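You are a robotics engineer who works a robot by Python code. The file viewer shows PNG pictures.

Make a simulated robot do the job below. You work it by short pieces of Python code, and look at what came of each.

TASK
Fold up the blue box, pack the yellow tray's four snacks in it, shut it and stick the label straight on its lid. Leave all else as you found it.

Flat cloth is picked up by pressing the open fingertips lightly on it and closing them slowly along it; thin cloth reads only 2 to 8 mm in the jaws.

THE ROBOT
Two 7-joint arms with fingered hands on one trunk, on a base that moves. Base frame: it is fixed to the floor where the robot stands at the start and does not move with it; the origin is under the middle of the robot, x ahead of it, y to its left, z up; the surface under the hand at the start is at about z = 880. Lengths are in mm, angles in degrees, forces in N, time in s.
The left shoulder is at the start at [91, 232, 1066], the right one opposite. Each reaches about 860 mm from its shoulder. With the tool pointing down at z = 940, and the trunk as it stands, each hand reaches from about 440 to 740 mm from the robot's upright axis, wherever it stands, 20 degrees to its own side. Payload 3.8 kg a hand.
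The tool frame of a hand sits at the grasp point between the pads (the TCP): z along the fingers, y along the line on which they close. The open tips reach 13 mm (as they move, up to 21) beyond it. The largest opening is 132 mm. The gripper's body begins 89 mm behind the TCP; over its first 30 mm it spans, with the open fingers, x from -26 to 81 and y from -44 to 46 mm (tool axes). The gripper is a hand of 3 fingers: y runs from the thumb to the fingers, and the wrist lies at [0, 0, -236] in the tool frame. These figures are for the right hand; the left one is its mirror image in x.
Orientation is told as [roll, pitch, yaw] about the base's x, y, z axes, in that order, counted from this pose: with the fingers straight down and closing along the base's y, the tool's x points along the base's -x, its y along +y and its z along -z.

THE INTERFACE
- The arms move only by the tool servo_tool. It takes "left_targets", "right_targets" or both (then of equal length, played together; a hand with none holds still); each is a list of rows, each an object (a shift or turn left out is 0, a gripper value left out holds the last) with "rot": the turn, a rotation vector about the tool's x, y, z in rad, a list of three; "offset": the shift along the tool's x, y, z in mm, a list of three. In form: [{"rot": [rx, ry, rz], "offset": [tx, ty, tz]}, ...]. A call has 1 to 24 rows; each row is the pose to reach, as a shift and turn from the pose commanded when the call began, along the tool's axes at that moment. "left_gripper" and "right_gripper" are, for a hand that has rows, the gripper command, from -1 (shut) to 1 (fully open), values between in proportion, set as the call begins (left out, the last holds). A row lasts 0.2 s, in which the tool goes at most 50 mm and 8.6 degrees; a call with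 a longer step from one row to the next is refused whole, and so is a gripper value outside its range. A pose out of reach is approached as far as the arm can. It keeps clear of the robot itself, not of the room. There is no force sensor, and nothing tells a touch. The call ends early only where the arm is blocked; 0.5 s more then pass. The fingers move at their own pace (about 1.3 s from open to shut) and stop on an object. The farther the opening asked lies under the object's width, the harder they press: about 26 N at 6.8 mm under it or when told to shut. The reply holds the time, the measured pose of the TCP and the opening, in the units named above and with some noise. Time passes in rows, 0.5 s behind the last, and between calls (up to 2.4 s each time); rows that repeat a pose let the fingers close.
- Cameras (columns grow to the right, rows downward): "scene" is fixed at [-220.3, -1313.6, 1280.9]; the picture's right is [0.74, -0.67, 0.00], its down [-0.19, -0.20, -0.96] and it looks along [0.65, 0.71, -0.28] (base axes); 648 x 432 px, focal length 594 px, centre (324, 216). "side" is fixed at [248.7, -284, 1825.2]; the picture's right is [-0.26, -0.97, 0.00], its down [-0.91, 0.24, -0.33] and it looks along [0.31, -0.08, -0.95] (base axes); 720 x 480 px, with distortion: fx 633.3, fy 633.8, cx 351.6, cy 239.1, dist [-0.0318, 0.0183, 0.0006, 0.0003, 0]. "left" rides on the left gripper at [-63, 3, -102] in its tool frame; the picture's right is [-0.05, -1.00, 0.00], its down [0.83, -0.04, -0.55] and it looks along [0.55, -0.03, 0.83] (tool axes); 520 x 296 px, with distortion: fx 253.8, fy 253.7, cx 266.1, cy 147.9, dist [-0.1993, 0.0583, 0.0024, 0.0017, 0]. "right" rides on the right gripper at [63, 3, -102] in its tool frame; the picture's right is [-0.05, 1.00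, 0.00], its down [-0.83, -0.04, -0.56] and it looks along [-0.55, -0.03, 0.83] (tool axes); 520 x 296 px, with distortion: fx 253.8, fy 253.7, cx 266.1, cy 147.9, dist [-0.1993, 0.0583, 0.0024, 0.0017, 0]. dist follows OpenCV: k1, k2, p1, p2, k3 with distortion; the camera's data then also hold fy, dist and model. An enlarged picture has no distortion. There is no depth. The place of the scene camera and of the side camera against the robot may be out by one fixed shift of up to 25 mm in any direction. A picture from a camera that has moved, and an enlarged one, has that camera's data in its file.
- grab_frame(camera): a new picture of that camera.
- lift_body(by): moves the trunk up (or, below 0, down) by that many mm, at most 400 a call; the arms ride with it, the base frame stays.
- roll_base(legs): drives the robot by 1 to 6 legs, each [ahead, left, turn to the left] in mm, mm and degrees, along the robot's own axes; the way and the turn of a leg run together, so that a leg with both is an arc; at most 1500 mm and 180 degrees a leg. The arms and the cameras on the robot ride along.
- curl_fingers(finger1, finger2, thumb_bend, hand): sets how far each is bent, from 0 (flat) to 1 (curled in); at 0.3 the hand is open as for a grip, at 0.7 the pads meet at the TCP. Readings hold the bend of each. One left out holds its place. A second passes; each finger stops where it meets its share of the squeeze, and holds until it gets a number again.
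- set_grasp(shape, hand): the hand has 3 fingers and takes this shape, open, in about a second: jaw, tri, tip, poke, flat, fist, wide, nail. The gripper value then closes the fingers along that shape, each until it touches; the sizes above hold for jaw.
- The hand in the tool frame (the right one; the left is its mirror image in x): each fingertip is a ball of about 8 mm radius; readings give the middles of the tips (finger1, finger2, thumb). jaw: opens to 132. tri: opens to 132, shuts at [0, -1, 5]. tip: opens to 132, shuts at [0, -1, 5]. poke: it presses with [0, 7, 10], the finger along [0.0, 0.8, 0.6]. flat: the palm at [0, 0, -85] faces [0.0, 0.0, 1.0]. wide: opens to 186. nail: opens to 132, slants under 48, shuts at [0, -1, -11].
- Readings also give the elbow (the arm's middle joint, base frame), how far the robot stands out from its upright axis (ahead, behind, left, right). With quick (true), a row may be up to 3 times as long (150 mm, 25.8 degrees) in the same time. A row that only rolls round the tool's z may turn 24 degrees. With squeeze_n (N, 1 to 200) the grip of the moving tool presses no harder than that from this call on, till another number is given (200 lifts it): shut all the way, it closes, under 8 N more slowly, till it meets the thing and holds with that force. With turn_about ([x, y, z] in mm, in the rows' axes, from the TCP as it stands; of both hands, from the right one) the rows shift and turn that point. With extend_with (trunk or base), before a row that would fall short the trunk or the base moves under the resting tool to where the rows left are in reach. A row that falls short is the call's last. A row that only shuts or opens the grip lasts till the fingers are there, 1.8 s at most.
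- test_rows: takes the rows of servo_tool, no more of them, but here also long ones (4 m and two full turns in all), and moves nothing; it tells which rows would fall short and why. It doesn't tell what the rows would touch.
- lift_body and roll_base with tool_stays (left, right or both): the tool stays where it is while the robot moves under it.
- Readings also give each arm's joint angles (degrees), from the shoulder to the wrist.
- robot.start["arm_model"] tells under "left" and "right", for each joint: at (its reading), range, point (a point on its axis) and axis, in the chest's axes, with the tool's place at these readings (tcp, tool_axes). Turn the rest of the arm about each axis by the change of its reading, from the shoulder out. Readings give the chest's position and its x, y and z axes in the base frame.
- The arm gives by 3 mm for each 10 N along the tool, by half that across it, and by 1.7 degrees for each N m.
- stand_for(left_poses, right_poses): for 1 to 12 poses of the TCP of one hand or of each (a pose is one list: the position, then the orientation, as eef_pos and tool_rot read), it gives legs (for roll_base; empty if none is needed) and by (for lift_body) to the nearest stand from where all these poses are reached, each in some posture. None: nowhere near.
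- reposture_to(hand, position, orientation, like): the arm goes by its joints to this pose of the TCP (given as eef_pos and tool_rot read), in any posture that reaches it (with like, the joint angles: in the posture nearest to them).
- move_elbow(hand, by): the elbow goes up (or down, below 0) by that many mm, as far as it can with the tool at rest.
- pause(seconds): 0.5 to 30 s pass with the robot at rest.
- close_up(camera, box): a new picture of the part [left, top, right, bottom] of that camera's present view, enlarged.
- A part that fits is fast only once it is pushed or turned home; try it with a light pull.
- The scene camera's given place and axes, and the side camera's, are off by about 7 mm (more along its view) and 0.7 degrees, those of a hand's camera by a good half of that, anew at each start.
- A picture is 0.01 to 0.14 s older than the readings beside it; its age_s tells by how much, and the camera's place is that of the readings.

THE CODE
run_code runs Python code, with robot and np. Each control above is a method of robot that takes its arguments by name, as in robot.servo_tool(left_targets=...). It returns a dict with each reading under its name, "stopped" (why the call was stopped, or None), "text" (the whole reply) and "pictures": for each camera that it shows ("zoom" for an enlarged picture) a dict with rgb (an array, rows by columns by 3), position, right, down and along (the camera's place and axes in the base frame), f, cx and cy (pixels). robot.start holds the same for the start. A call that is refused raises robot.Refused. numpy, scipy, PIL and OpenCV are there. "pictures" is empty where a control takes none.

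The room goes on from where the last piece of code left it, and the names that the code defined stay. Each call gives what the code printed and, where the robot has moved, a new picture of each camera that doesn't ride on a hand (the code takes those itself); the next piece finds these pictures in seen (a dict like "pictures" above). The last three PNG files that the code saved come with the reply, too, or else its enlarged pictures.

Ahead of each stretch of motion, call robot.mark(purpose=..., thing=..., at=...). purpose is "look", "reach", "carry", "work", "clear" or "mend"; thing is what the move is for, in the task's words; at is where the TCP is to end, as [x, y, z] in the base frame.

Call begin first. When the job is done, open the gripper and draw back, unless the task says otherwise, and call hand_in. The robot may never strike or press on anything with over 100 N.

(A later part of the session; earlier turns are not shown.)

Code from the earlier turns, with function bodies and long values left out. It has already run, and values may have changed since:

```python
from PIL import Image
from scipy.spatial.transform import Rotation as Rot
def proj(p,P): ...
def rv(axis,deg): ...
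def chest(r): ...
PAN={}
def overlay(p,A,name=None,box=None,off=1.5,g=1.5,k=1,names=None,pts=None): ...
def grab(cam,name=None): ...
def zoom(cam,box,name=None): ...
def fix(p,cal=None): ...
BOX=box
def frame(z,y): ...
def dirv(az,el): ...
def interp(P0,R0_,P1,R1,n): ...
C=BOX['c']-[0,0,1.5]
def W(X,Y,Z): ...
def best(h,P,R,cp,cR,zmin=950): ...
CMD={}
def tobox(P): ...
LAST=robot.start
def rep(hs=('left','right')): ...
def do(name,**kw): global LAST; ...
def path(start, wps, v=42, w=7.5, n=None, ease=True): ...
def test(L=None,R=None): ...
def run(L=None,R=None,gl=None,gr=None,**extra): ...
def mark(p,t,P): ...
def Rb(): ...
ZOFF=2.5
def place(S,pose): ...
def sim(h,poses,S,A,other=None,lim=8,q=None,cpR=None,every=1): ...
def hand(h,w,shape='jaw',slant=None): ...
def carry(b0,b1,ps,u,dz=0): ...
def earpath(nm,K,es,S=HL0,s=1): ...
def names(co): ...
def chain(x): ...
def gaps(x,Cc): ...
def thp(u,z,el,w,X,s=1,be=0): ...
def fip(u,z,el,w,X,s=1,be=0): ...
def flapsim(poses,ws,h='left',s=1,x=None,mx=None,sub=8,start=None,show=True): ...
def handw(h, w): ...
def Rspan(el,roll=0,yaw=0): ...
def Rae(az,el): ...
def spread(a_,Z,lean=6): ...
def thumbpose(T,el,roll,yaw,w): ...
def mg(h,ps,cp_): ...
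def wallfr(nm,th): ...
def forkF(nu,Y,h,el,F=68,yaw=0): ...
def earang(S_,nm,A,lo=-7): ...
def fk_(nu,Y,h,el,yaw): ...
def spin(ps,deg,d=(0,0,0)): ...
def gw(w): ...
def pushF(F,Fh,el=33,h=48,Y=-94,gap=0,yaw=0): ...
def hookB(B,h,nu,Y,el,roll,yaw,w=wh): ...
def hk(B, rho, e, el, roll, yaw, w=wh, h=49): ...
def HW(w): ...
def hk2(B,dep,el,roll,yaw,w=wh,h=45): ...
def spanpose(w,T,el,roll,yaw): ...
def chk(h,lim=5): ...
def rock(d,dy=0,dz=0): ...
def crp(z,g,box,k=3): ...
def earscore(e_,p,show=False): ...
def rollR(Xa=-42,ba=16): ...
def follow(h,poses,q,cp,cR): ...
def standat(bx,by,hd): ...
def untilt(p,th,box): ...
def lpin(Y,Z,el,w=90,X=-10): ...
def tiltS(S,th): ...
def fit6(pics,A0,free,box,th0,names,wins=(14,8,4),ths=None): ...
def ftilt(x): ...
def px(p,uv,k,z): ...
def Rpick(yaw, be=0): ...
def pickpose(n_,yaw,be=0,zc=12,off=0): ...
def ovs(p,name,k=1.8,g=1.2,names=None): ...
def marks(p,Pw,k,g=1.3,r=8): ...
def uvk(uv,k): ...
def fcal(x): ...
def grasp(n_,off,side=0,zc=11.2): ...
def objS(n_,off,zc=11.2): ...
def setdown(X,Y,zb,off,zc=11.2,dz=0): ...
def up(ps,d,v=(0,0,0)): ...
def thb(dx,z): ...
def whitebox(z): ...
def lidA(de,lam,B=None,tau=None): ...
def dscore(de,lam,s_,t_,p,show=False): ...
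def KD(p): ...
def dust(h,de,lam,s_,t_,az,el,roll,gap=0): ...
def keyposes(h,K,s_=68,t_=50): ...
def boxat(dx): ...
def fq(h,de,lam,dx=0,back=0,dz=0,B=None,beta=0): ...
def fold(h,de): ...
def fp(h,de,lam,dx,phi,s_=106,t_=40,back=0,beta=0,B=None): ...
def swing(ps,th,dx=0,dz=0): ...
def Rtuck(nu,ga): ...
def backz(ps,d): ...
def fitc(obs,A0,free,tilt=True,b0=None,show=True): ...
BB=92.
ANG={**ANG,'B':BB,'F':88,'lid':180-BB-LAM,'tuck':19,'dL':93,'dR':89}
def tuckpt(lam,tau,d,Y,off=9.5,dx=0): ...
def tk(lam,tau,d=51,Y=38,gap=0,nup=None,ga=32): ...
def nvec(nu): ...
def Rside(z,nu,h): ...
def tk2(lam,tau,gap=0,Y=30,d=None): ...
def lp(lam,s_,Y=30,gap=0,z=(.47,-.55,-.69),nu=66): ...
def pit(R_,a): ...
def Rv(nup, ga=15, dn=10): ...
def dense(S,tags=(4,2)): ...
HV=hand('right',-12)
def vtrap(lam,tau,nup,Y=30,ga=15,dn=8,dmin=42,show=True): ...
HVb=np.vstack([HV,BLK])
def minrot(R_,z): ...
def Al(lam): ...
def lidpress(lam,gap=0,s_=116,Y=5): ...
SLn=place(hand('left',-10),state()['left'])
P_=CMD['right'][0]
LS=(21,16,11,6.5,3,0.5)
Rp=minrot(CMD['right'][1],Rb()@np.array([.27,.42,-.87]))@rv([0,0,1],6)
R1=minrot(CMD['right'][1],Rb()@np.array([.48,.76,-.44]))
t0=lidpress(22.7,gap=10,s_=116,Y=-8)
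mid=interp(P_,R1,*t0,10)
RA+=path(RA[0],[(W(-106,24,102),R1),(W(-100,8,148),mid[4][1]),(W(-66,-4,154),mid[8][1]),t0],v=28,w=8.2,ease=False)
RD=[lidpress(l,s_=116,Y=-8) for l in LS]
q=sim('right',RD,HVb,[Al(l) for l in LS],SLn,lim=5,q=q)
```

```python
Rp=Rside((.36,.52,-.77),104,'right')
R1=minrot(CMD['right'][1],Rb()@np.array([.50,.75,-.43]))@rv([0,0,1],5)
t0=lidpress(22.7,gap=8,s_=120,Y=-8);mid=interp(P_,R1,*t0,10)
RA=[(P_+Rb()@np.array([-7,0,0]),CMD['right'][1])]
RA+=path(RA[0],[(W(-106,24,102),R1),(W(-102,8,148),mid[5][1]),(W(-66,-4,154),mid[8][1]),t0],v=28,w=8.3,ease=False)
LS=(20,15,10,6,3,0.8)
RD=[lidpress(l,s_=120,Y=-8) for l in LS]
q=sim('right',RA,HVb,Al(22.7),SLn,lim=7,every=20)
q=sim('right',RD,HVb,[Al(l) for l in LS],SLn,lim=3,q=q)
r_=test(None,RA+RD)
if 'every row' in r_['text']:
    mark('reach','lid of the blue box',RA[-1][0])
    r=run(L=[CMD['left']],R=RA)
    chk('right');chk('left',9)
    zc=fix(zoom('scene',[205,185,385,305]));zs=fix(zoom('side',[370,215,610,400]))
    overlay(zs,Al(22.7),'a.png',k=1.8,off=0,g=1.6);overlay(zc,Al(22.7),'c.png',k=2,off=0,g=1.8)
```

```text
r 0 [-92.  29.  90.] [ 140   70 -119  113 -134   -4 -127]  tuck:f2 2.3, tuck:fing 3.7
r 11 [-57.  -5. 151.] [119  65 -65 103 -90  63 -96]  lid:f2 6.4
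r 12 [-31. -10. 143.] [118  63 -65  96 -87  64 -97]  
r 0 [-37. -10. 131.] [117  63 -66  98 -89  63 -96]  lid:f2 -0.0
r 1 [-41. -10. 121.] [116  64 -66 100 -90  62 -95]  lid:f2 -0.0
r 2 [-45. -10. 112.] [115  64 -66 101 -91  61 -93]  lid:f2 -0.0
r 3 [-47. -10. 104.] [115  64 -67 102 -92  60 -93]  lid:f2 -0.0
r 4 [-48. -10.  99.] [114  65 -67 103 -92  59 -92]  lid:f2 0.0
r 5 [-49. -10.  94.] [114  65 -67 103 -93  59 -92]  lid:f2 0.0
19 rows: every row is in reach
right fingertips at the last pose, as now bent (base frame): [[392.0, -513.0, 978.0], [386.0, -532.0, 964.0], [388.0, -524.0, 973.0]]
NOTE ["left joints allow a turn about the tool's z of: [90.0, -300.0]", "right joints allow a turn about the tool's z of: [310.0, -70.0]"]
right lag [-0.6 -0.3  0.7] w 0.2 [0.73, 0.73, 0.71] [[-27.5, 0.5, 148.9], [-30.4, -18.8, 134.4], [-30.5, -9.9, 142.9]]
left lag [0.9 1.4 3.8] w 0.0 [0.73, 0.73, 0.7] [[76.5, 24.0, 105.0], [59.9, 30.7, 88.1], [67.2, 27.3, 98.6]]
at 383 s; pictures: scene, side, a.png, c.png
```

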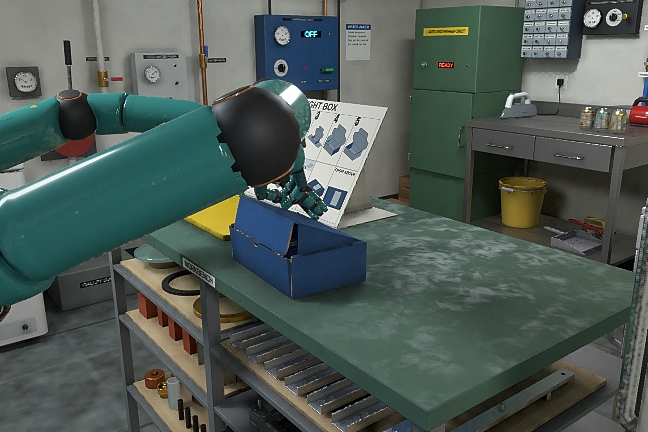

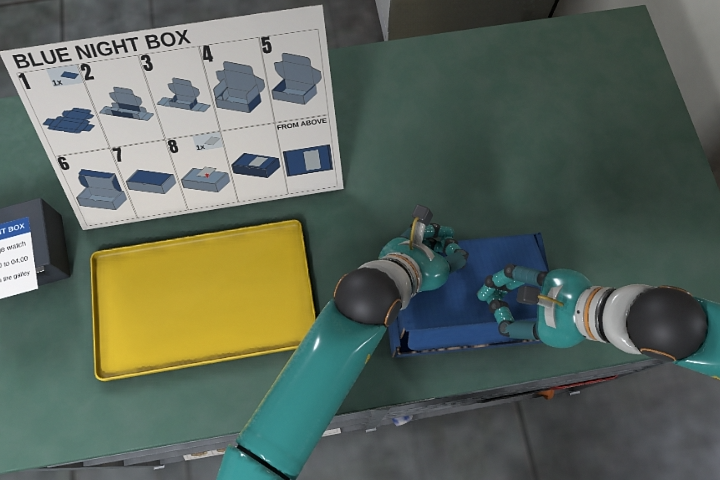

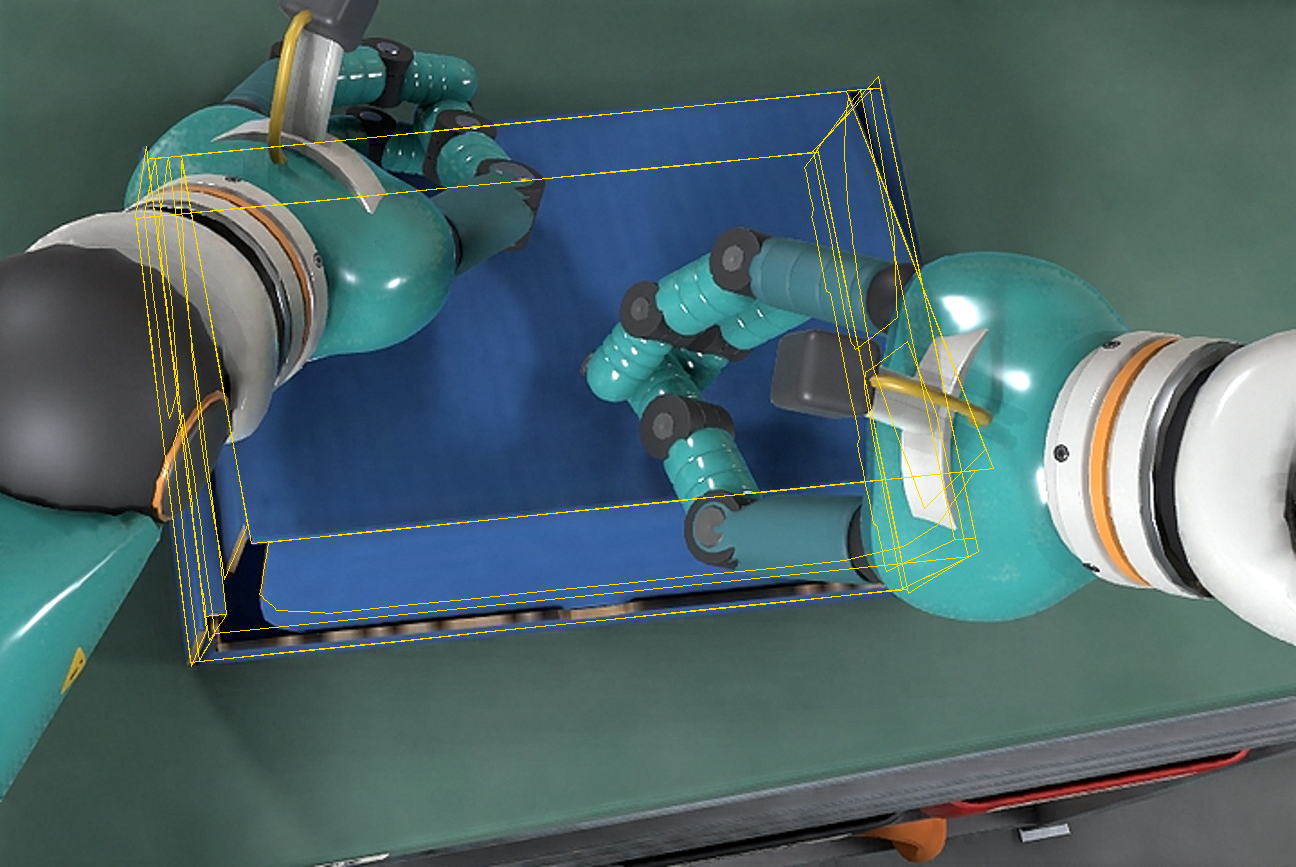

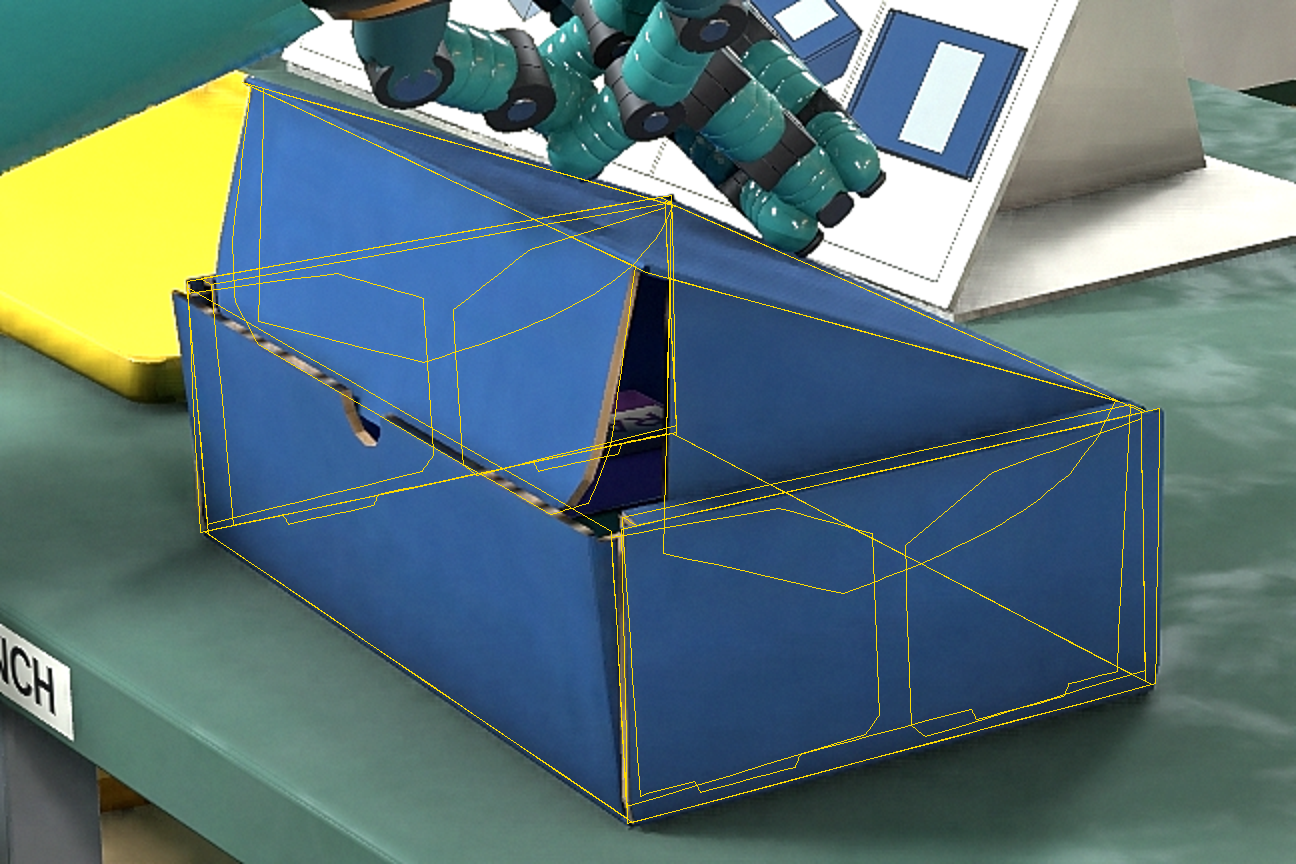

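```python
import inspect
a=zoom('side',[370,215,610,400],'a.png'); b=zoom('scene',[205,185,385,305],'b.png'); c=grab('right'); d=grab('left')
Image.fromarray(np.hstack([c['rgb'],d['rgb']])).resize((1560,444)).save('c.png')
rep()
```

```text
t 382.5 stopped None base [-218.4, -452.2, -2.8] chest [-173.7, -453.5, 1063.4]
left tcp [ 504.9 -504.8  978.4] rpy [-19.6 -43.2 -30.5] lag [0.9 1.4 3.8] rotlag [-0.  -0.4  0.1] w 0.0 jaw [0.73, 0.73, 0.7]
   q [129.  47. -95.  66. -57.  40. -88.] elbow [191.3, -161.2, 1157.9] tips [[-12.0, 1.2, 3.4], [12.6, 1.5, 3.3], [-0.4, 0.3, 1.5]] 
   tips in box [[76.5, 24.0, 105.0], [59.9, 30.7, 88.1], [67.2, 27.3, 98.6]]
right tcp [ 402.4 -526.5 1022.6] rpy [  16.2   36.5 -107.3] lag [-0.6 -0.3  0.7] rotlag [0.3 0.3 0.1] w 0.2 jaw [0.73, 0.73, 0.71]
   q [ 136.   66.  -91.   96.  -74.   50. -100.] elbow [103.2, -864.6, 1199.4] tips [[11.9, 1.9, 2.9], [-12.4, 1.7, 2.9], [-0.2, 0.9, 1.0]] 
   tips in box [[-27.5, 0.5, 148.9], [-30.4, -18.8, 134.4], [-30.5, -9.9, 142.9]]
at 386 s; pictures: a.png, b.png, c.png
```

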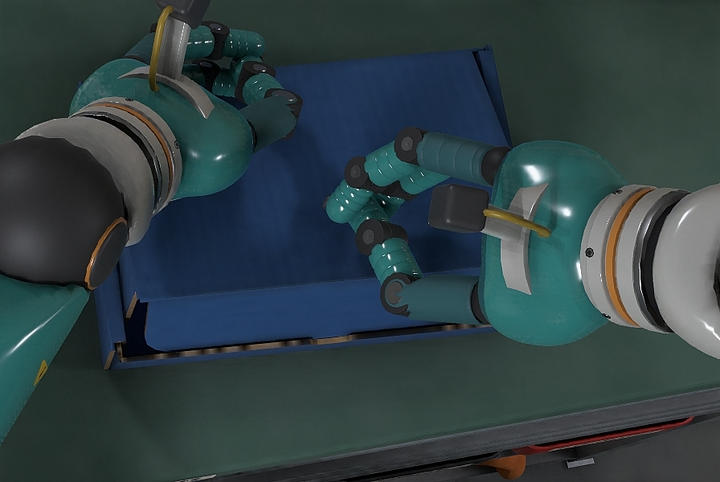

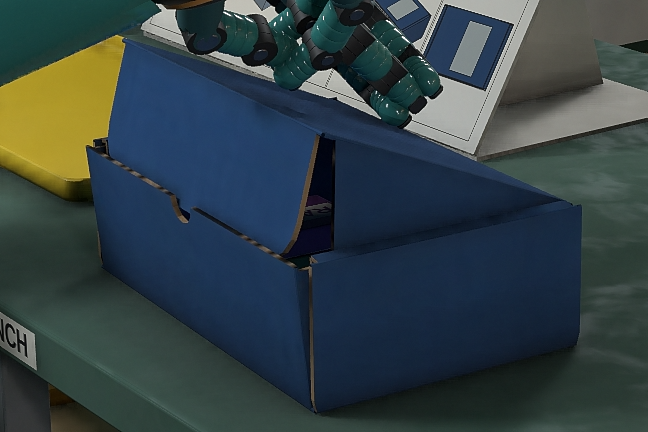

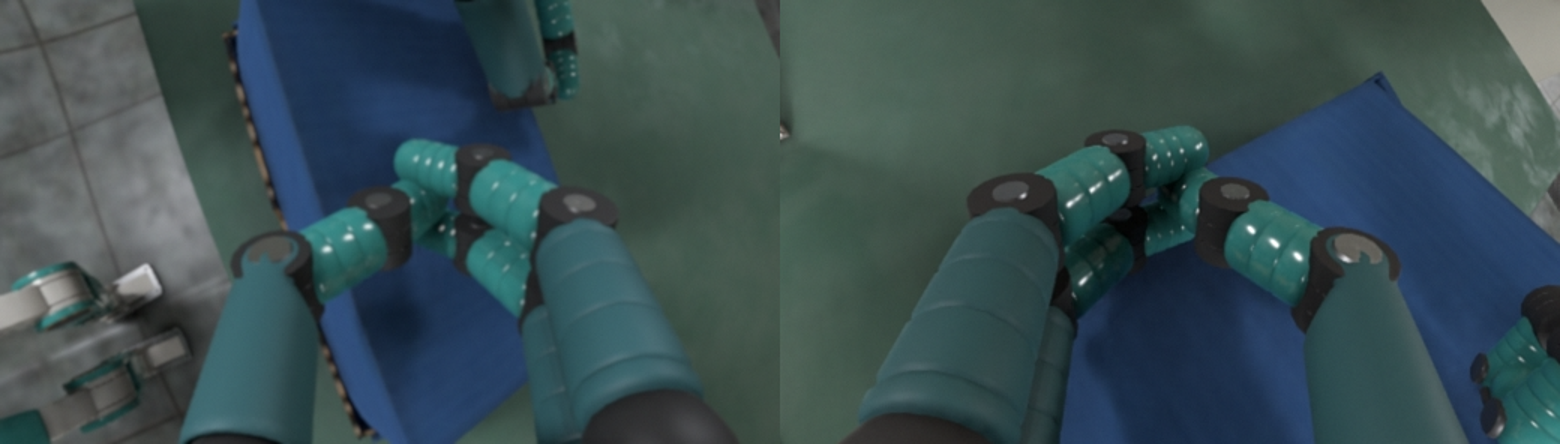

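```python
mark('work','lid of the blue box',RD[-1][0])
run(L=[CMD['left']],R=RD[:4])
ok=chk('right',7)
if ok:
    run(L=[CMD['left']],R=RD[4:]); chk('right',7)
rep()
a=zoom('side',[370,215,610,400],'a.png'); b=zoom('scene',[205,185,385,305],'b.png')
```

```text
NOTE ["left joints allow a turn about the tool's z of: [90.0, -300.0]", "right joints allow a turn about the tool's z of: [310.0, -80.0]"]
right lag [ 0.2 -0.5  1.2] w 0.2 [0.72, 0.72, 0.7] [[-41.8, 0.5, 110.6], [-43.5, -17.8, 96.6], [-45.7, -9.7, 105.0]]
NOTE ["left joints allow a turn about the tool's z of: [90.0, -300.0]", "right joints allow a turn about the tool's z of: [310.0, -80.0]"]
right lag [-0.3  0.5  0.2] w 0.2 [0.73, 0.73, 0.71] [[-45.4, 1.6, 98.9], [-47.3, -17.5, 85.8], [-47.5, -9.9, 95.0]]
t 387.9 stopped None base [-218.4, -452.2, -2.8] chest [-172.6, -453.2, 1062.5]
left tcp [ 503.8 -506.3  973.9] rpy [-19.4 -42.6 -30.7] lag [-0.2 -0.1 -0.7] rotlag [0.4 0.  0. ] w 0.0 jaw [0.73, 0.73, 0.7]
   q [129.  47. -95.  66. -57.  40. -88.] elbow [188.3, -164.3, 1154.4] tips [[-12.0, 1.2, 3.4], [11.6, 1.0, 3.5], [-0.4, 0.3, 1.5]] 
   tips in box [[75.7, 22.2, 100.4], [59.4, 28.4, 84.4], [66.3, 25.7, 94.1]]
right tcp [ 384.7 -522.8  973.3] rpy [  16.6   36.5 -107.1] lag [-0.3  0.5  0.2] rotlag [ 0.3 -0.1  0.1] w 0.2 jaw [0.73, 0.73, 0.71]
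   q [134.  67. -96. 104. -82.  43. -93.] elbow [104.0, -871.9, 1189.8] tips [[11.8, 1.8, 3.7], [-11.4, 2.7, 3.0], [0.1, 2.4, -0.1]] 
   tips in box [[-45.4, 1.6, 98.9], [-47.3, -17.5, 85.8], [-47.5, -9.9, 95.0]]
at 389 s; pictures: scene, side, a.png, b.png
```

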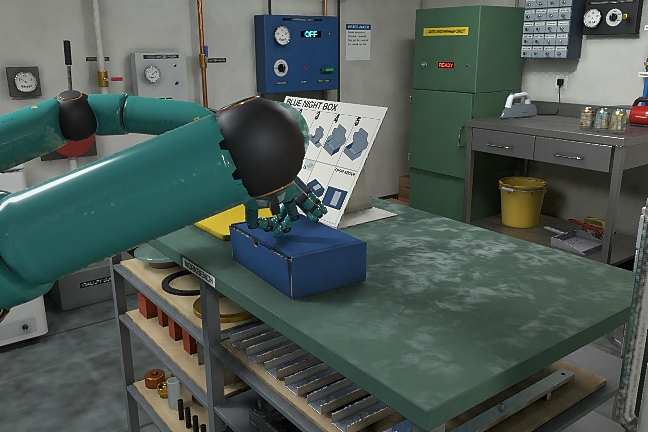

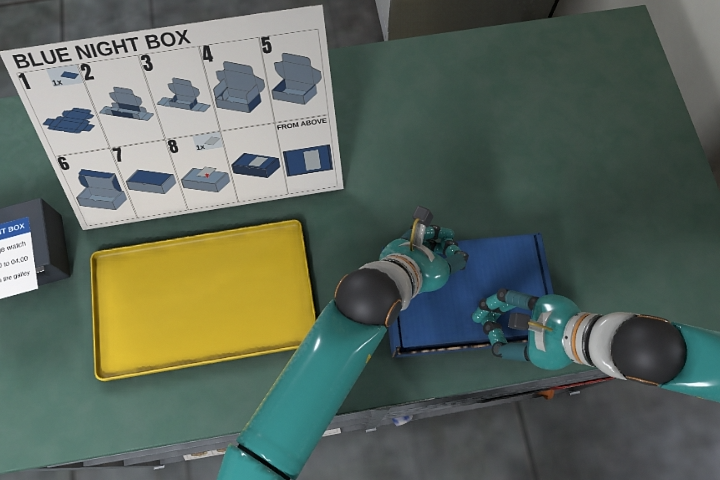

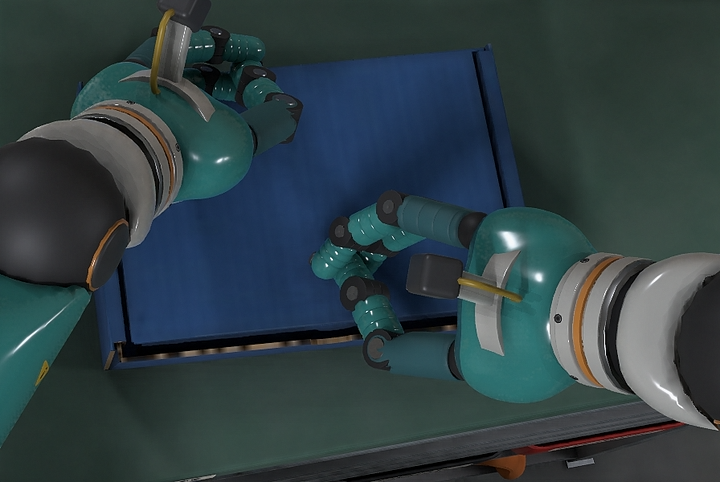

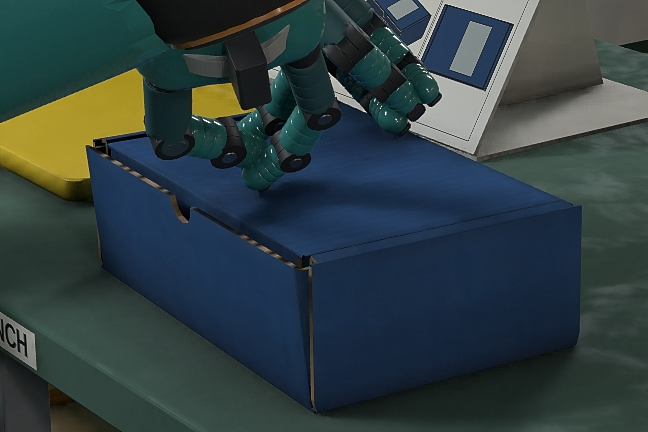

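```python
a=zoom('scene',[270,235,330,305]); b=zoom('scene',[220,210,280,260]); 
Image.fromarray(np.clip(a['rgb']*1.8,0,255).astype(np.uint8)).save('a.png')
Image.fromarray(np.clip(b['rgb']*1.8,0,255).astype(np.uint8)).save('b.png')
c=zoom('side',[385,315,505,375]);Image.fromarray(np.clip(c['rgb']*2.0,0,255).astype(np.uint8)).save('c.png')
print(ANG, BB); print({k:v[3] for k,v in PAN.items()})
```

```text
{'B': 92.0, 'F': 88, 'lid': 55.0, 'eFL': 90, 'eFR': 90, 'eBL': 90, 'eBR': 90, 'tuck': 19, 'oL': 90, 'sL': 90, 'iL': 90, 'oR': 90, 'sR': 90, 'iR': 90, 'dL': 93, 'dR': 89} 92.0
{'floor': [(-74, -115.5), (-74, 115.5), (74, 115.5), (74, -115.5)], 'F': [(-74, 113), (-144.5, 113), (-144.5, -113), (-74, -113)], 'B': [(74, 113), (145, 113), (145, -113), (74, -113)], 'lid': [(145, 105), (289, 105), (289, -105), (145, -105)], 'tuck': [(289, 100), (331, 100), (346, 94), (353.5, 78), (353.5, -78), (346, -94), (331, -100), (289, -100)], 'eFL': [(-77, 113), (-77, 178.5), (-81, 182.5), (-127, 182.5), (-139.5, 157), (-143, 113)], 'eBL': [(77, 113), (77, 178.5), (81, 182.5), (127, 182.5), (139.5, 157), (143, 113)], 'oL': [(-75.3, 115.5), (-75.3, 187), (75.3, 187), (75.3, 115.5)], 'sL': [(-71.3, 187), (-71.3, 193.5), (71.3, 193.5), (71.3, 187)], 'iL': [(-71.3, 193.5), (-68.2, 262.3), (-53.5, 262.3), (-52, 265.3), (-26, 265.3), (-24.5, 262.3), (24.5, 262.3), (26, 265.3), (52, 265.3), (53.5, 262.3), (68.2, 262.3), (71.3, 193.5)], 'dL': [(147, 105), (148.5, 114), (153.5, 125), (162, 135), (174, 145), (189, 155), (208, 166), (261, 166), (282.5, 105)], 'eFR': [(-77, -113), (-77, -178.5), (-81, -182.5), (-127, -182.5), (-139.5, -157), (-143, -113)], 'eBR': [(77, -113), (77, -178.5), (81, -182.5), (127, -182.5), (139.5, -157), (143, -113)], 'oR': [(-75.3, -115.5), (-75.3, -187), (75.3, -187),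 (75.3, -115.5)], 'sR': [(-71.3, -187), (-71.3, -193.5), (71.3, -193.5), (71.3, -187)], 'iR': [(-71.3, -193.5), (-68.2, -262.3), (-53.5, -262.3), (-52, -265.3), (-26, -265.3), (-24.5, -262.3), (24.5, -262.3), (26, -265.3), (52, -265.3), (53.5, -262.3), (68.2, -262.3), (71.3, -193.5)], 'dR': [(147, -105), (148.5, -114), (153.5, -125), (162, -135), (174, -145), (189, -155), (208, -166), (261, -166), (282.5, -105)]}
at 391 s; pictures: a.png, b.png, c.png
```

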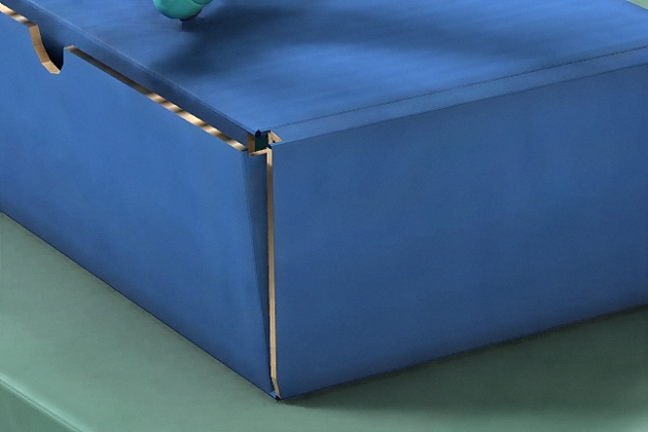

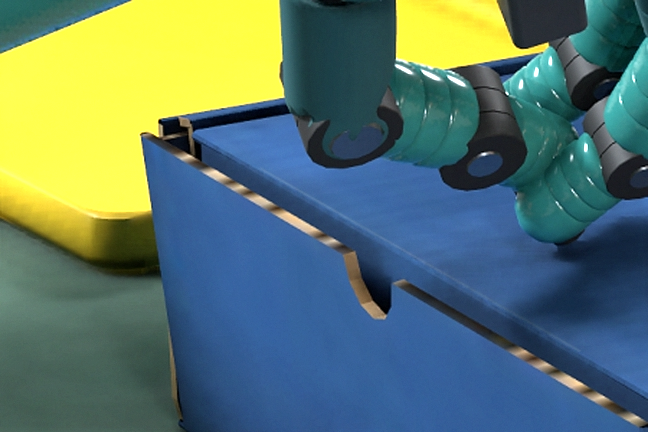

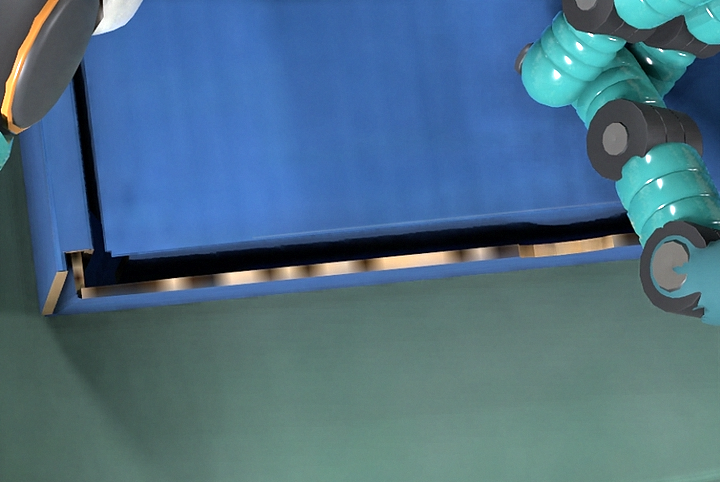

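```python
A_=Al(0.8);A_['F']=84;A_['tuck']=88
I1=overlay(fix(a),A_,None,off=0,g=1.8,names=['F','lid','oR','sR'])
I2=overlay(fix(b),A_,None,off=0,g=1.8,names=['F','lid','oL','sL'])
I3=overlay(fix(c),A_,'c.png',off=0,g=1.8,names=['F','lid','oL','sL'])
I1.save('a.png');I2.save('b.png')
```

```text
at 391 s; pictures: c.png, a.png, b.png
```

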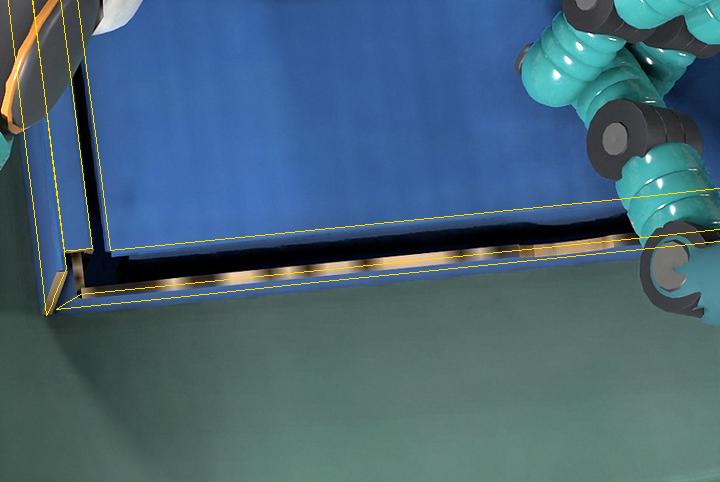

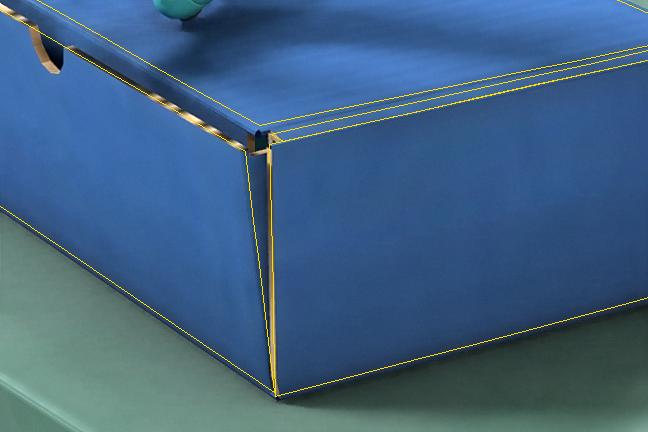

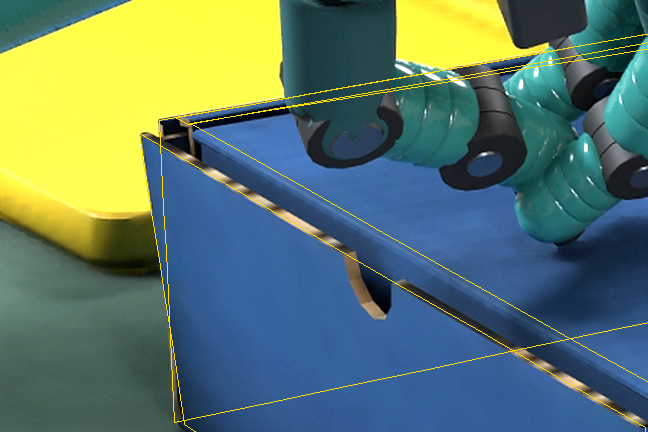

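```python
a=zoom('side',[0,190,120,310],'a.png'); b=zoom('side',[170,110,345,215],'b.png')
```

```text
at 394 s; pictures: a.png, b.png
```

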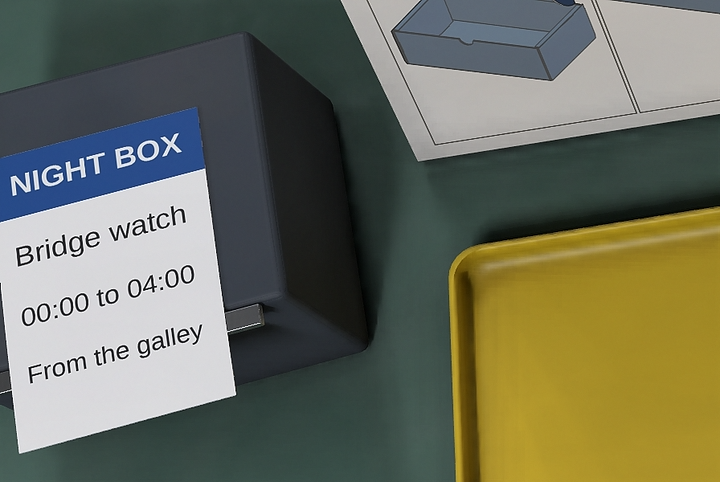

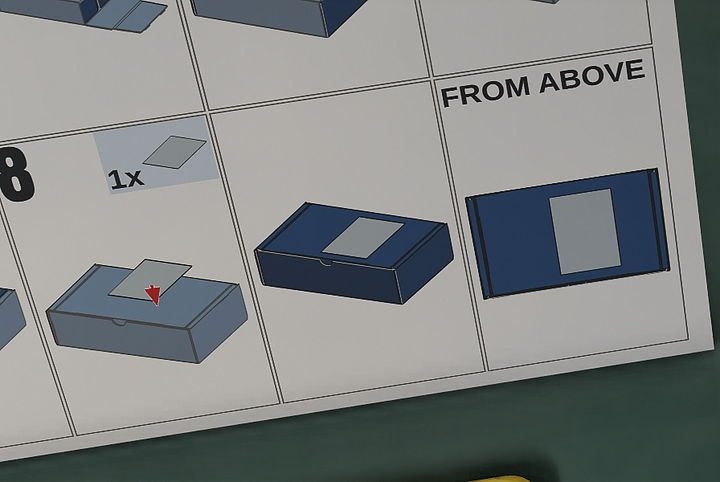

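```python
pa=fix(a)
cs=[(198,107),(235,396),(20,453)]
for z_ in (950,953,956):
    print(z_,[px(pa,c_,1,z_).round(1).tolist() for c_ in cs], np.linalg.norm(px(pa,cs[0],1,z_)-px(pa,cs[1],1,z_)).round(1),np.linalg.norm(px(pa,cs[2],1,z_)-px(pa,cs[1],1,z_)).round(1))
s0=fix(grab('scene'));print(proj(s0,np.array([[595,73,954],[595,149,954],[709,73,954.]])))
cp,cR=chest(LAST)
for el in (0,10,20,30):
  for az in (1.3,):
    R_=frame(dirv(az,el),[0,0,1]); print(el,az,R_[:,2],best('left',np.array([605,111,952.]),R_,cp,cR))
for el in (15,25,35):
    R_=Rb()@frame(dirv(0,el),[0,0,1]); print('box',el,best('left',W(-48,-20,100),R_,cp,cR))
```

```text
950 [[712.1, 77.1, 950.0], [597.1, 75.3, 950.0], [595.9, 150.9, 950.0]] 115.1 75.6
953 [[710.6, 75.8, 953.0], [595.9, 74.0, 953.0], [594.8, 149.4, 953.0]] 114.7 75.4
956 [[709.0, 74.6, 956.0], [594.8, 72.7, 956.0], [593.6, 147.8, 956.0]] 114.3 75.1
[[200.4 172. ]
 [186.1 168. ]
 [235.3 166.3]]
0 1.3 [ 1.  0. -0.]  | [ 91  77 -89  46  86  23  24] m44 el[  98   23 1048] | [ 93  33  93  46  27 -54 -90] m44 el[ 178 -124  965]
10 1.3 [ 1.   0.  -0.2]  | [ 96  80 -89  48  57  11  52] m46 el[  94   27 1069] | [ 98  34  93  48   9 -57 -80] m46 el[ 186 -128  989]
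20 1.3 [ 0.9  0.  -0.3]  | [104  80 -96  44 -11  12 122] m42 el[ 103   18 1089] | [102  37  93  44  -8 -58 -71] m42 el[ 190 -122 1018]
30 1.3 [ 0.9  0.  -0.5]  | [ 113   74 -110   34  -22   26  139] m32 el[ 126   -8 1104] | [107  43  93  34 -25 -58 -61] m32 el[ 185 -100 1051]
box 15  | [ 148   31 -117  113 -148   79  -49] m16 el[ 165 -268 1232] | [ 136   35 -103  113   26  -86  118] m29 el[ 192 -232 1176]
box 25  | [ 141   37 -103  111 -140   78  -66] m24 el[ 181 -228 1205] | [135  38 -96 111  38 -82 109] m33 el[ 192 -217 1177]
box 35  | [ 133   40  -89  107 -131   80  -82] m33 el[ 193 -209 1172] | [133  40 -89 107  49 -80  98] m35 el[ 193 -209 1172]
at 396 s; pictures: none, as the robot has not moved
```

```python
ANG['F']=84; AC={**Al(-0.3),'F':84}
cp,cR=chest(LAST)
def Rlab(az,el): return frame(dirv(az,el),[0,0,-1])
for el in (10,15,20,25,30):
    print(el,best('left',np.array([605,111,952.]),Rlab(1,el),cp,cR))
for el in (15,25,35):
    print('box',el,best('left',W(-48,-20,100),Rlab(BOX['yaw'],el),cp,cR))
for ph in (10,20,30):
    Rq=Rb()@frame([0,np.sin(np.radians(ph)),-np.cos(np.radians(ph))],[1,0,0]); print('sq',ph,best('right',W(-1,-35,62),Rq,cp,cR))
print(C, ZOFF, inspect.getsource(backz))
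RL=Rlab(1,22)
PG=np.array([606,111.6,951.])
PRE=backz((PG,RL),55)
LW=path(CMD['left'],[up(CMD['left'],22,(-5,8,0)),(np.array([495,-400,1035.]),interp(CMD['left'],(PG,RL),0.2)[1] if False else CMD['left'][1]@Rot.from_rotvec(Rot.from_matrix(CMD['left'][1].T@RL).as_rotvec()*0.2).as_matrix()),
   (np.array([520,-100,1030.]),CMD['left'][1]@Rot.from_rotvec(Rot.from_matrix(CMD['left'][1].T@RL).as_rotvec()*0.72).as_matrix()),(np.array([535,75,992.]),RL),PRE],v=45)
print(len(LW),np.degrees(Rot.from_matrix(CMD['left'][1].T@RL).magnitude()))
ql=sim('left',LW,hand('left',30),AC,lim=8,every=2)
test(L=LW)
```

```text
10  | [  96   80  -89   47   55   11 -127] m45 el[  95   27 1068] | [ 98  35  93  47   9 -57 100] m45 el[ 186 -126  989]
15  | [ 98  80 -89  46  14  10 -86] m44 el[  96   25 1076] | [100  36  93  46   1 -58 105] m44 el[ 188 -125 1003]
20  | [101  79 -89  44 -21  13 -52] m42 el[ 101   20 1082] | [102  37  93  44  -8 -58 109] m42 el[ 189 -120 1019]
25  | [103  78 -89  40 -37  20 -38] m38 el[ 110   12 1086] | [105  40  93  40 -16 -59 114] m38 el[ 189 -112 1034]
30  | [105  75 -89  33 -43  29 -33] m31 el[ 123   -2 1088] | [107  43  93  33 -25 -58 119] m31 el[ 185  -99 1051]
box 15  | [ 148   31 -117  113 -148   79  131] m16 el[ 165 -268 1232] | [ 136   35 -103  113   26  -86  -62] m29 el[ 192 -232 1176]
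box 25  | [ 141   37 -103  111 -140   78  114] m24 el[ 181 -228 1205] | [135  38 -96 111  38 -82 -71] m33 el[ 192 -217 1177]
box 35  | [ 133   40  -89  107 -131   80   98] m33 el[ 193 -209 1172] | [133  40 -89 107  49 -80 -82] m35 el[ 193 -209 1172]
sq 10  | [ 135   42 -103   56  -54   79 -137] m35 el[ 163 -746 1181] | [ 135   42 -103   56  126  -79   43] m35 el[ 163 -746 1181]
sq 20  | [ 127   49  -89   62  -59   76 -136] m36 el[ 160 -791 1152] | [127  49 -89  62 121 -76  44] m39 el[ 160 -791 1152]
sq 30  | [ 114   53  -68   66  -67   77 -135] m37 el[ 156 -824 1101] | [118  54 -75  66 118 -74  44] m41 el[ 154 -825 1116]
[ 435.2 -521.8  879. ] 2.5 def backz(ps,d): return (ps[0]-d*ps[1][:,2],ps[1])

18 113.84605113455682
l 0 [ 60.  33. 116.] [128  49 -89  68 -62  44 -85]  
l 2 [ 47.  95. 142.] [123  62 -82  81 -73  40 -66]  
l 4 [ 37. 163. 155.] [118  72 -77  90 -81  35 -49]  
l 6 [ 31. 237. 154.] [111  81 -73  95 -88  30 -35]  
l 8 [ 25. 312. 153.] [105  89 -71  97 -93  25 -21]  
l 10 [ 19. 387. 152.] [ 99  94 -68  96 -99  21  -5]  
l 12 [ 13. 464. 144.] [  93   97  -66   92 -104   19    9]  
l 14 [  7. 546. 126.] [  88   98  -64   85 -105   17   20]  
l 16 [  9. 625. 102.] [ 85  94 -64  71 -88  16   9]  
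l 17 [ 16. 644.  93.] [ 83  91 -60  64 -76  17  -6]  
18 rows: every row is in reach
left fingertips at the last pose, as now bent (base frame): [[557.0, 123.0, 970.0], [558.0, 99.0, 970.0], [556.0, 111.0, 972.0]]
at 398 s; pictures: scene, side
```

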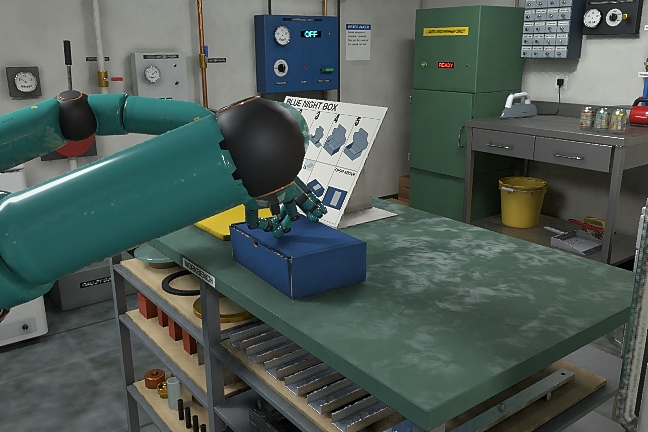

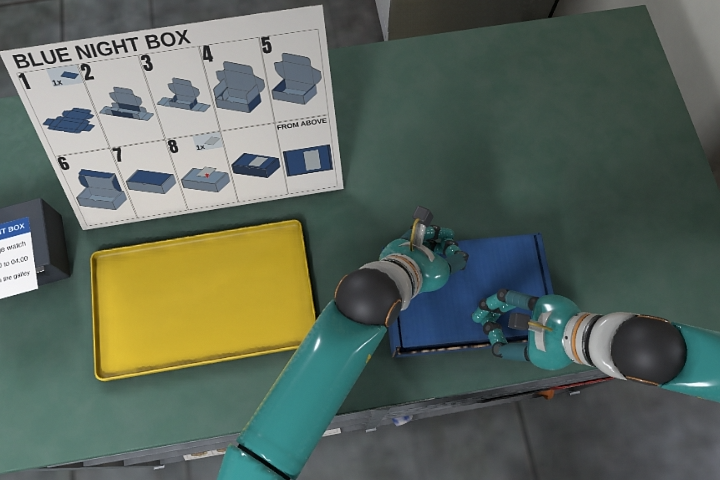

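```python
RL=Rlab(1,24);PRE=backz((PG,RL),55)
def slerp(Ra,Rb_,u): return Ra@Rot.from_rotvec(Rot.from_matrix(Ra.T@Rb_).as_rotvec()*u).as_matrix()
L0=CMD['left']
LW=path(L0,[up(L0,22,(-5,8,0)),(np.array([495,-400,1030.]),slerp(L0[1],RL,0.2)),(np.array([520,-100,1025.]),slerp(L0[1],RL,0.72)),(np.array([537,75,992.]),RL),PRE],v=45)
Rq=Rb()@frame([0,np.sin(np.radians(25)),-np.cos(np.radians(25))],[1,0,0])
SQ=(W(-1,-35,62),Rq); SQ0=backz(SQ,50)
print(tobox(SQ0[0]))
RW=path(CMD['right'],[up(CMD['right'],14)],n=2); RW+=[RW[-1]]*1; RW+=path(RW[-1],[SQ0],n=6)
oth=[place(hand('left',30),p) for p in LW]
qr=sim('right',RW,HV,AC,other=oth,lim=8,every=2)
test(L=LW,R=RW)
```

```text
[ -1.  -56.1 107.3]
r 0 [-49. -10. 101.] [129  67 -87 103 -84  48 -92]  
r 2 [-49. -10. 108.] [123  67 -78 103 -87  54 -92]  
r 4 [-35. -24. 108.] [ 119   64  -71   93  -79   63 -107]  
r 6 [-15. -42. 108.] [ 118   58  -68   77  -72   76 -123]  
r 8 [ -1. -56. 107.] [ 120   52  -67   62  -69   86 -134]  
18 rows: every row is in reach
left fingertips at the last pose, as now bent (base frame): [[558.0, 123.0, 972.0], [558.0, 99.0, 972.0], [557.0, 111.0, 973.0]]
right fingertips at the last pose, as now bent (base frame): [[430.0, -565.0, 987.0], [427.0, -587.0, 978.0], [428.0, -577.0, 985.0]]
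at 400 s; pictures: scene, side
```

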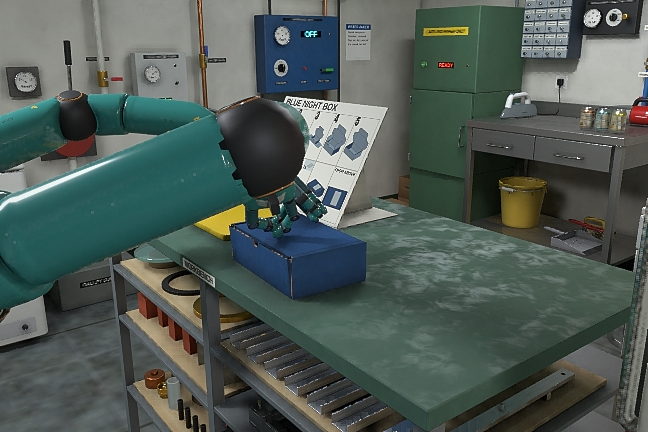

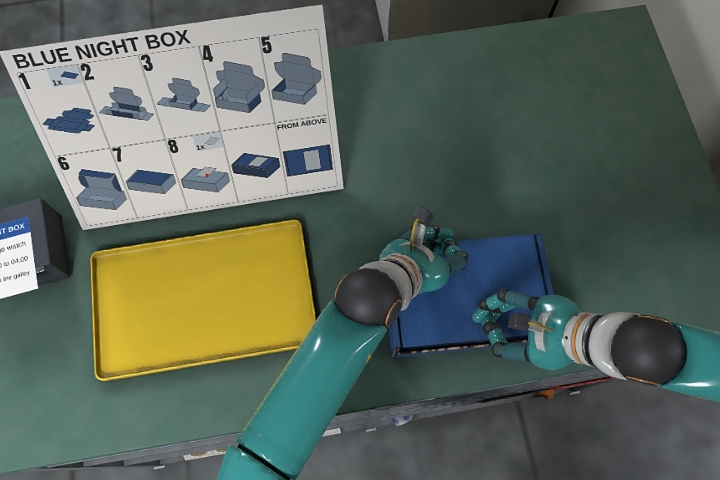

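```python
RW=path(CMD['right'],[up(CMD['right'],14)],n=2); RW+=path(RW[-1],[SQ0],n=8)
mark('reach','label',PRE[0])
r=run(L=LW,R=RW,gl=30)
if not r['stopped']:
    mark('reach','front wall of the blue box',SQ[0])
    r=do('set_grasp',shape='wide',hand='right')
rep()
a=zoom('side',[370,215,610,400],'a.png'); b=zoom('scene',[205,185,385,305],'b.png'); pl1=grab('left'); pr=grab('right')
Image.fromarray(np.hstack([pl1['rgb'],pr['rgb']])).resize((1560,444)).save('c.png')
```

```text
NOTE ["left joints allow a turn about the tool's z of: [160.0, -270.0]", "right joints allow a turn about the tool's z of: [330.0, -30.0]"]
t 405.4 stopped None base [-218.4, -452.2, -2.8] chest [-173.2, -454.5, 1062.9]
left tcp [555.5 113.1 974.7] rpy [-66.   0.  91.] lag [-0.3  2.4  1.3] rotlag [ 0. -0. -0.] w 29.9 jaw [0.61, 0.61, 0.61]
   q [105.  92. -92.  62. -52.  14. -20.] elbow [48.9, 51.9, 1120.3] tips [[-11.9, 23.6, 6.7], [12.3, 22.9, 5.0], [-0.1, -23.8, 4.1]] 
   tips in box [[10.6, 657.1, 71.4], [13.6, 633.0, 72.7], [29.3, 648.5, 115.8]]
right tcp [ 427.9 -576.8  985.3] rpy [  0.   25.3 -99.3] lag [ 2.7  0.2 -1. ] rotlag [ 0.3 -0.   0. ] w 151.3 wide [0.05, 0.06, 0.32]
   q [ 129.   54.  -87.   61.  -54.   78. -139.] elbow [146.6, -810.8, 1168.2] tips [[12.6, 99.8, -9.6], [-11.9, 98.1, -10.1], [-0.1, -97.9, -11.7]] 
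   tips in box [[101.5, -48.2, 120.4], [99.8, -70.6, 110.3], [-96.2, -60.6, 116.8]]
at 406 s; pictures: scene, side, a.png, b.png, c.png
```

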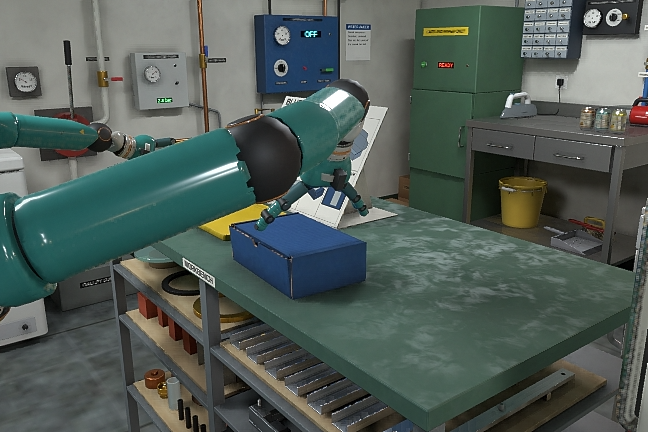

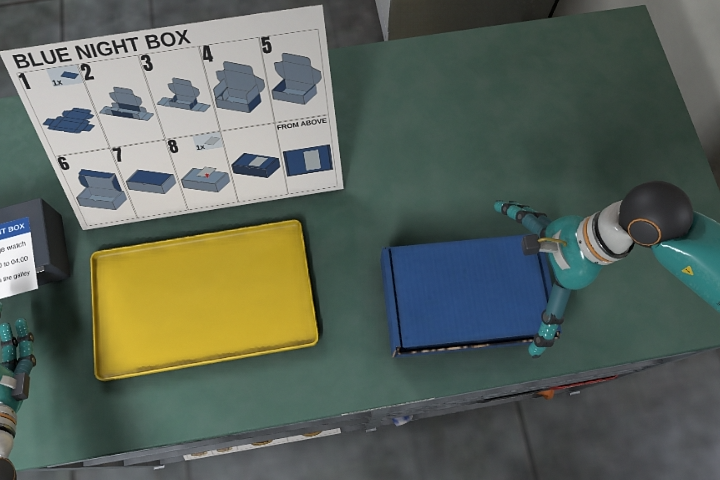

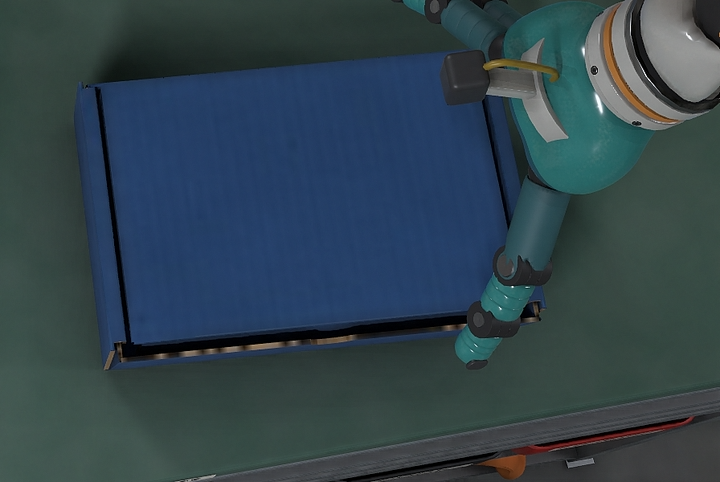

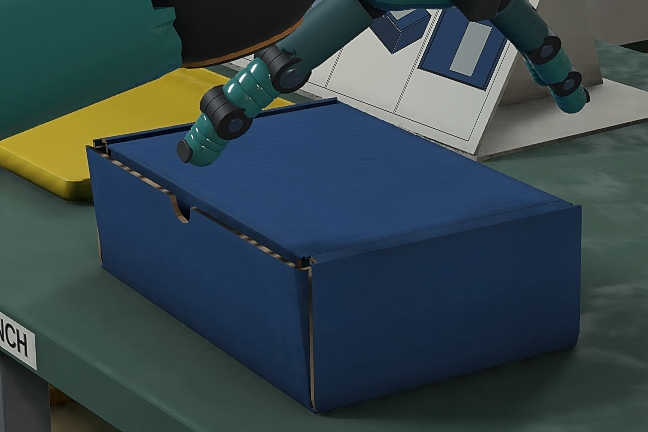

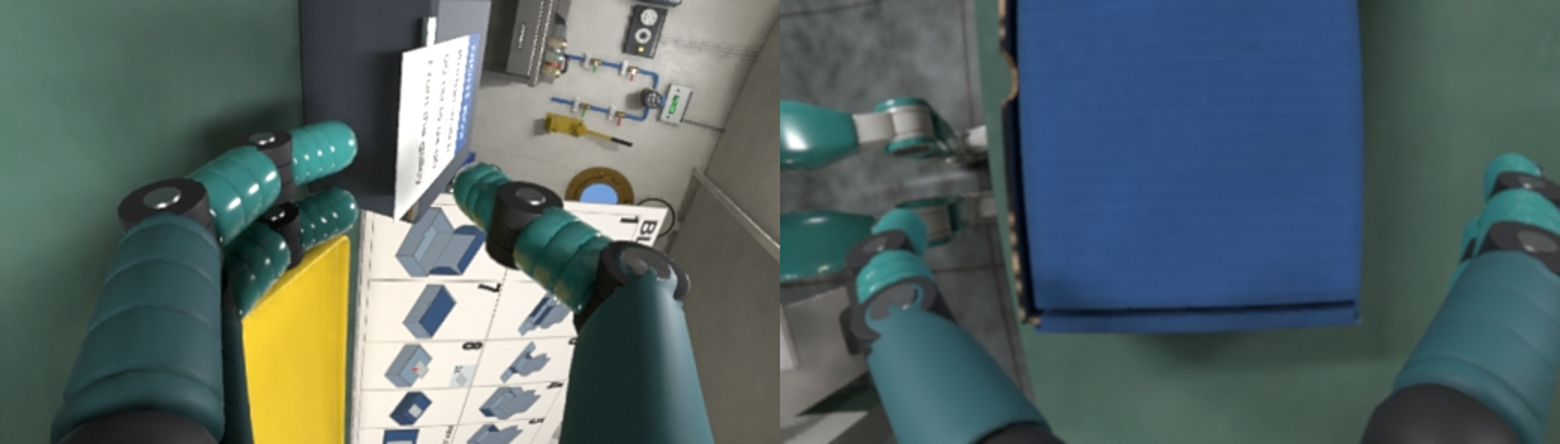

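```python
SQ=(W(-3,-35,61),Rq)
r=run(R=path(CMD['right'],[SQ],v=18))
if chk('right',6):
    mark('work','front wall of the blue box',SQ[0])
    r=run(R=[CMD['right']],gr=0,squeeze_n=15)
rep(['right'])
a=zoom('side',[370,215,610,400],'a.png'); b=zoom('scene',[205,185,385,305],'b.png'); pr=grab('right')
Image.fromarray(pr['rgb']).resize((1040,592)).save('c.png')
```

```text
NOTE ["right joints allow a turn about the tool's z of: [330.0, -40.0]"]
right lag [ 0.1  1.7 -1.2] w 186.1 [0.02, 0.01, 0.0] [[98.7, -28.0, 76.7], [100.3, -49.4, 66.1], [-105.5, -40.3, 74.7]]
NOTE ["right joints allow a turn about the tool's z of: [330.0, -40.0]"]
t 408.7 stopped None base [-218.4, -452.2, -2.8] chest [-173.3, -454.6, 1062.9]
right tcp [ 427.1 -556.7  941.8] rpy [  0.1  25.4 -99.3] lag [ 0.5 -0.9  1.8] rotlag [ 0.4 -0.2 -0. ] w 156.5 wide [0.23, 0.22, 0.13]
   q [ 125.   52.  -87.   65.  -57.   72. -137.] elbow [157.2, -808.8, 1146.3] tips [[12.3, 81.1, 0.2], [-10.9, 83.8, -1.1], [0.4, -83.8, -2.1]] 
   tips in box [[78.7, -24.6, 68.0], [81.4, -46.2, 59.3], [-86.2, -36.2, 64.7]]
at 409 s; pictures: scene, side, a.png, b.png, c.png
```

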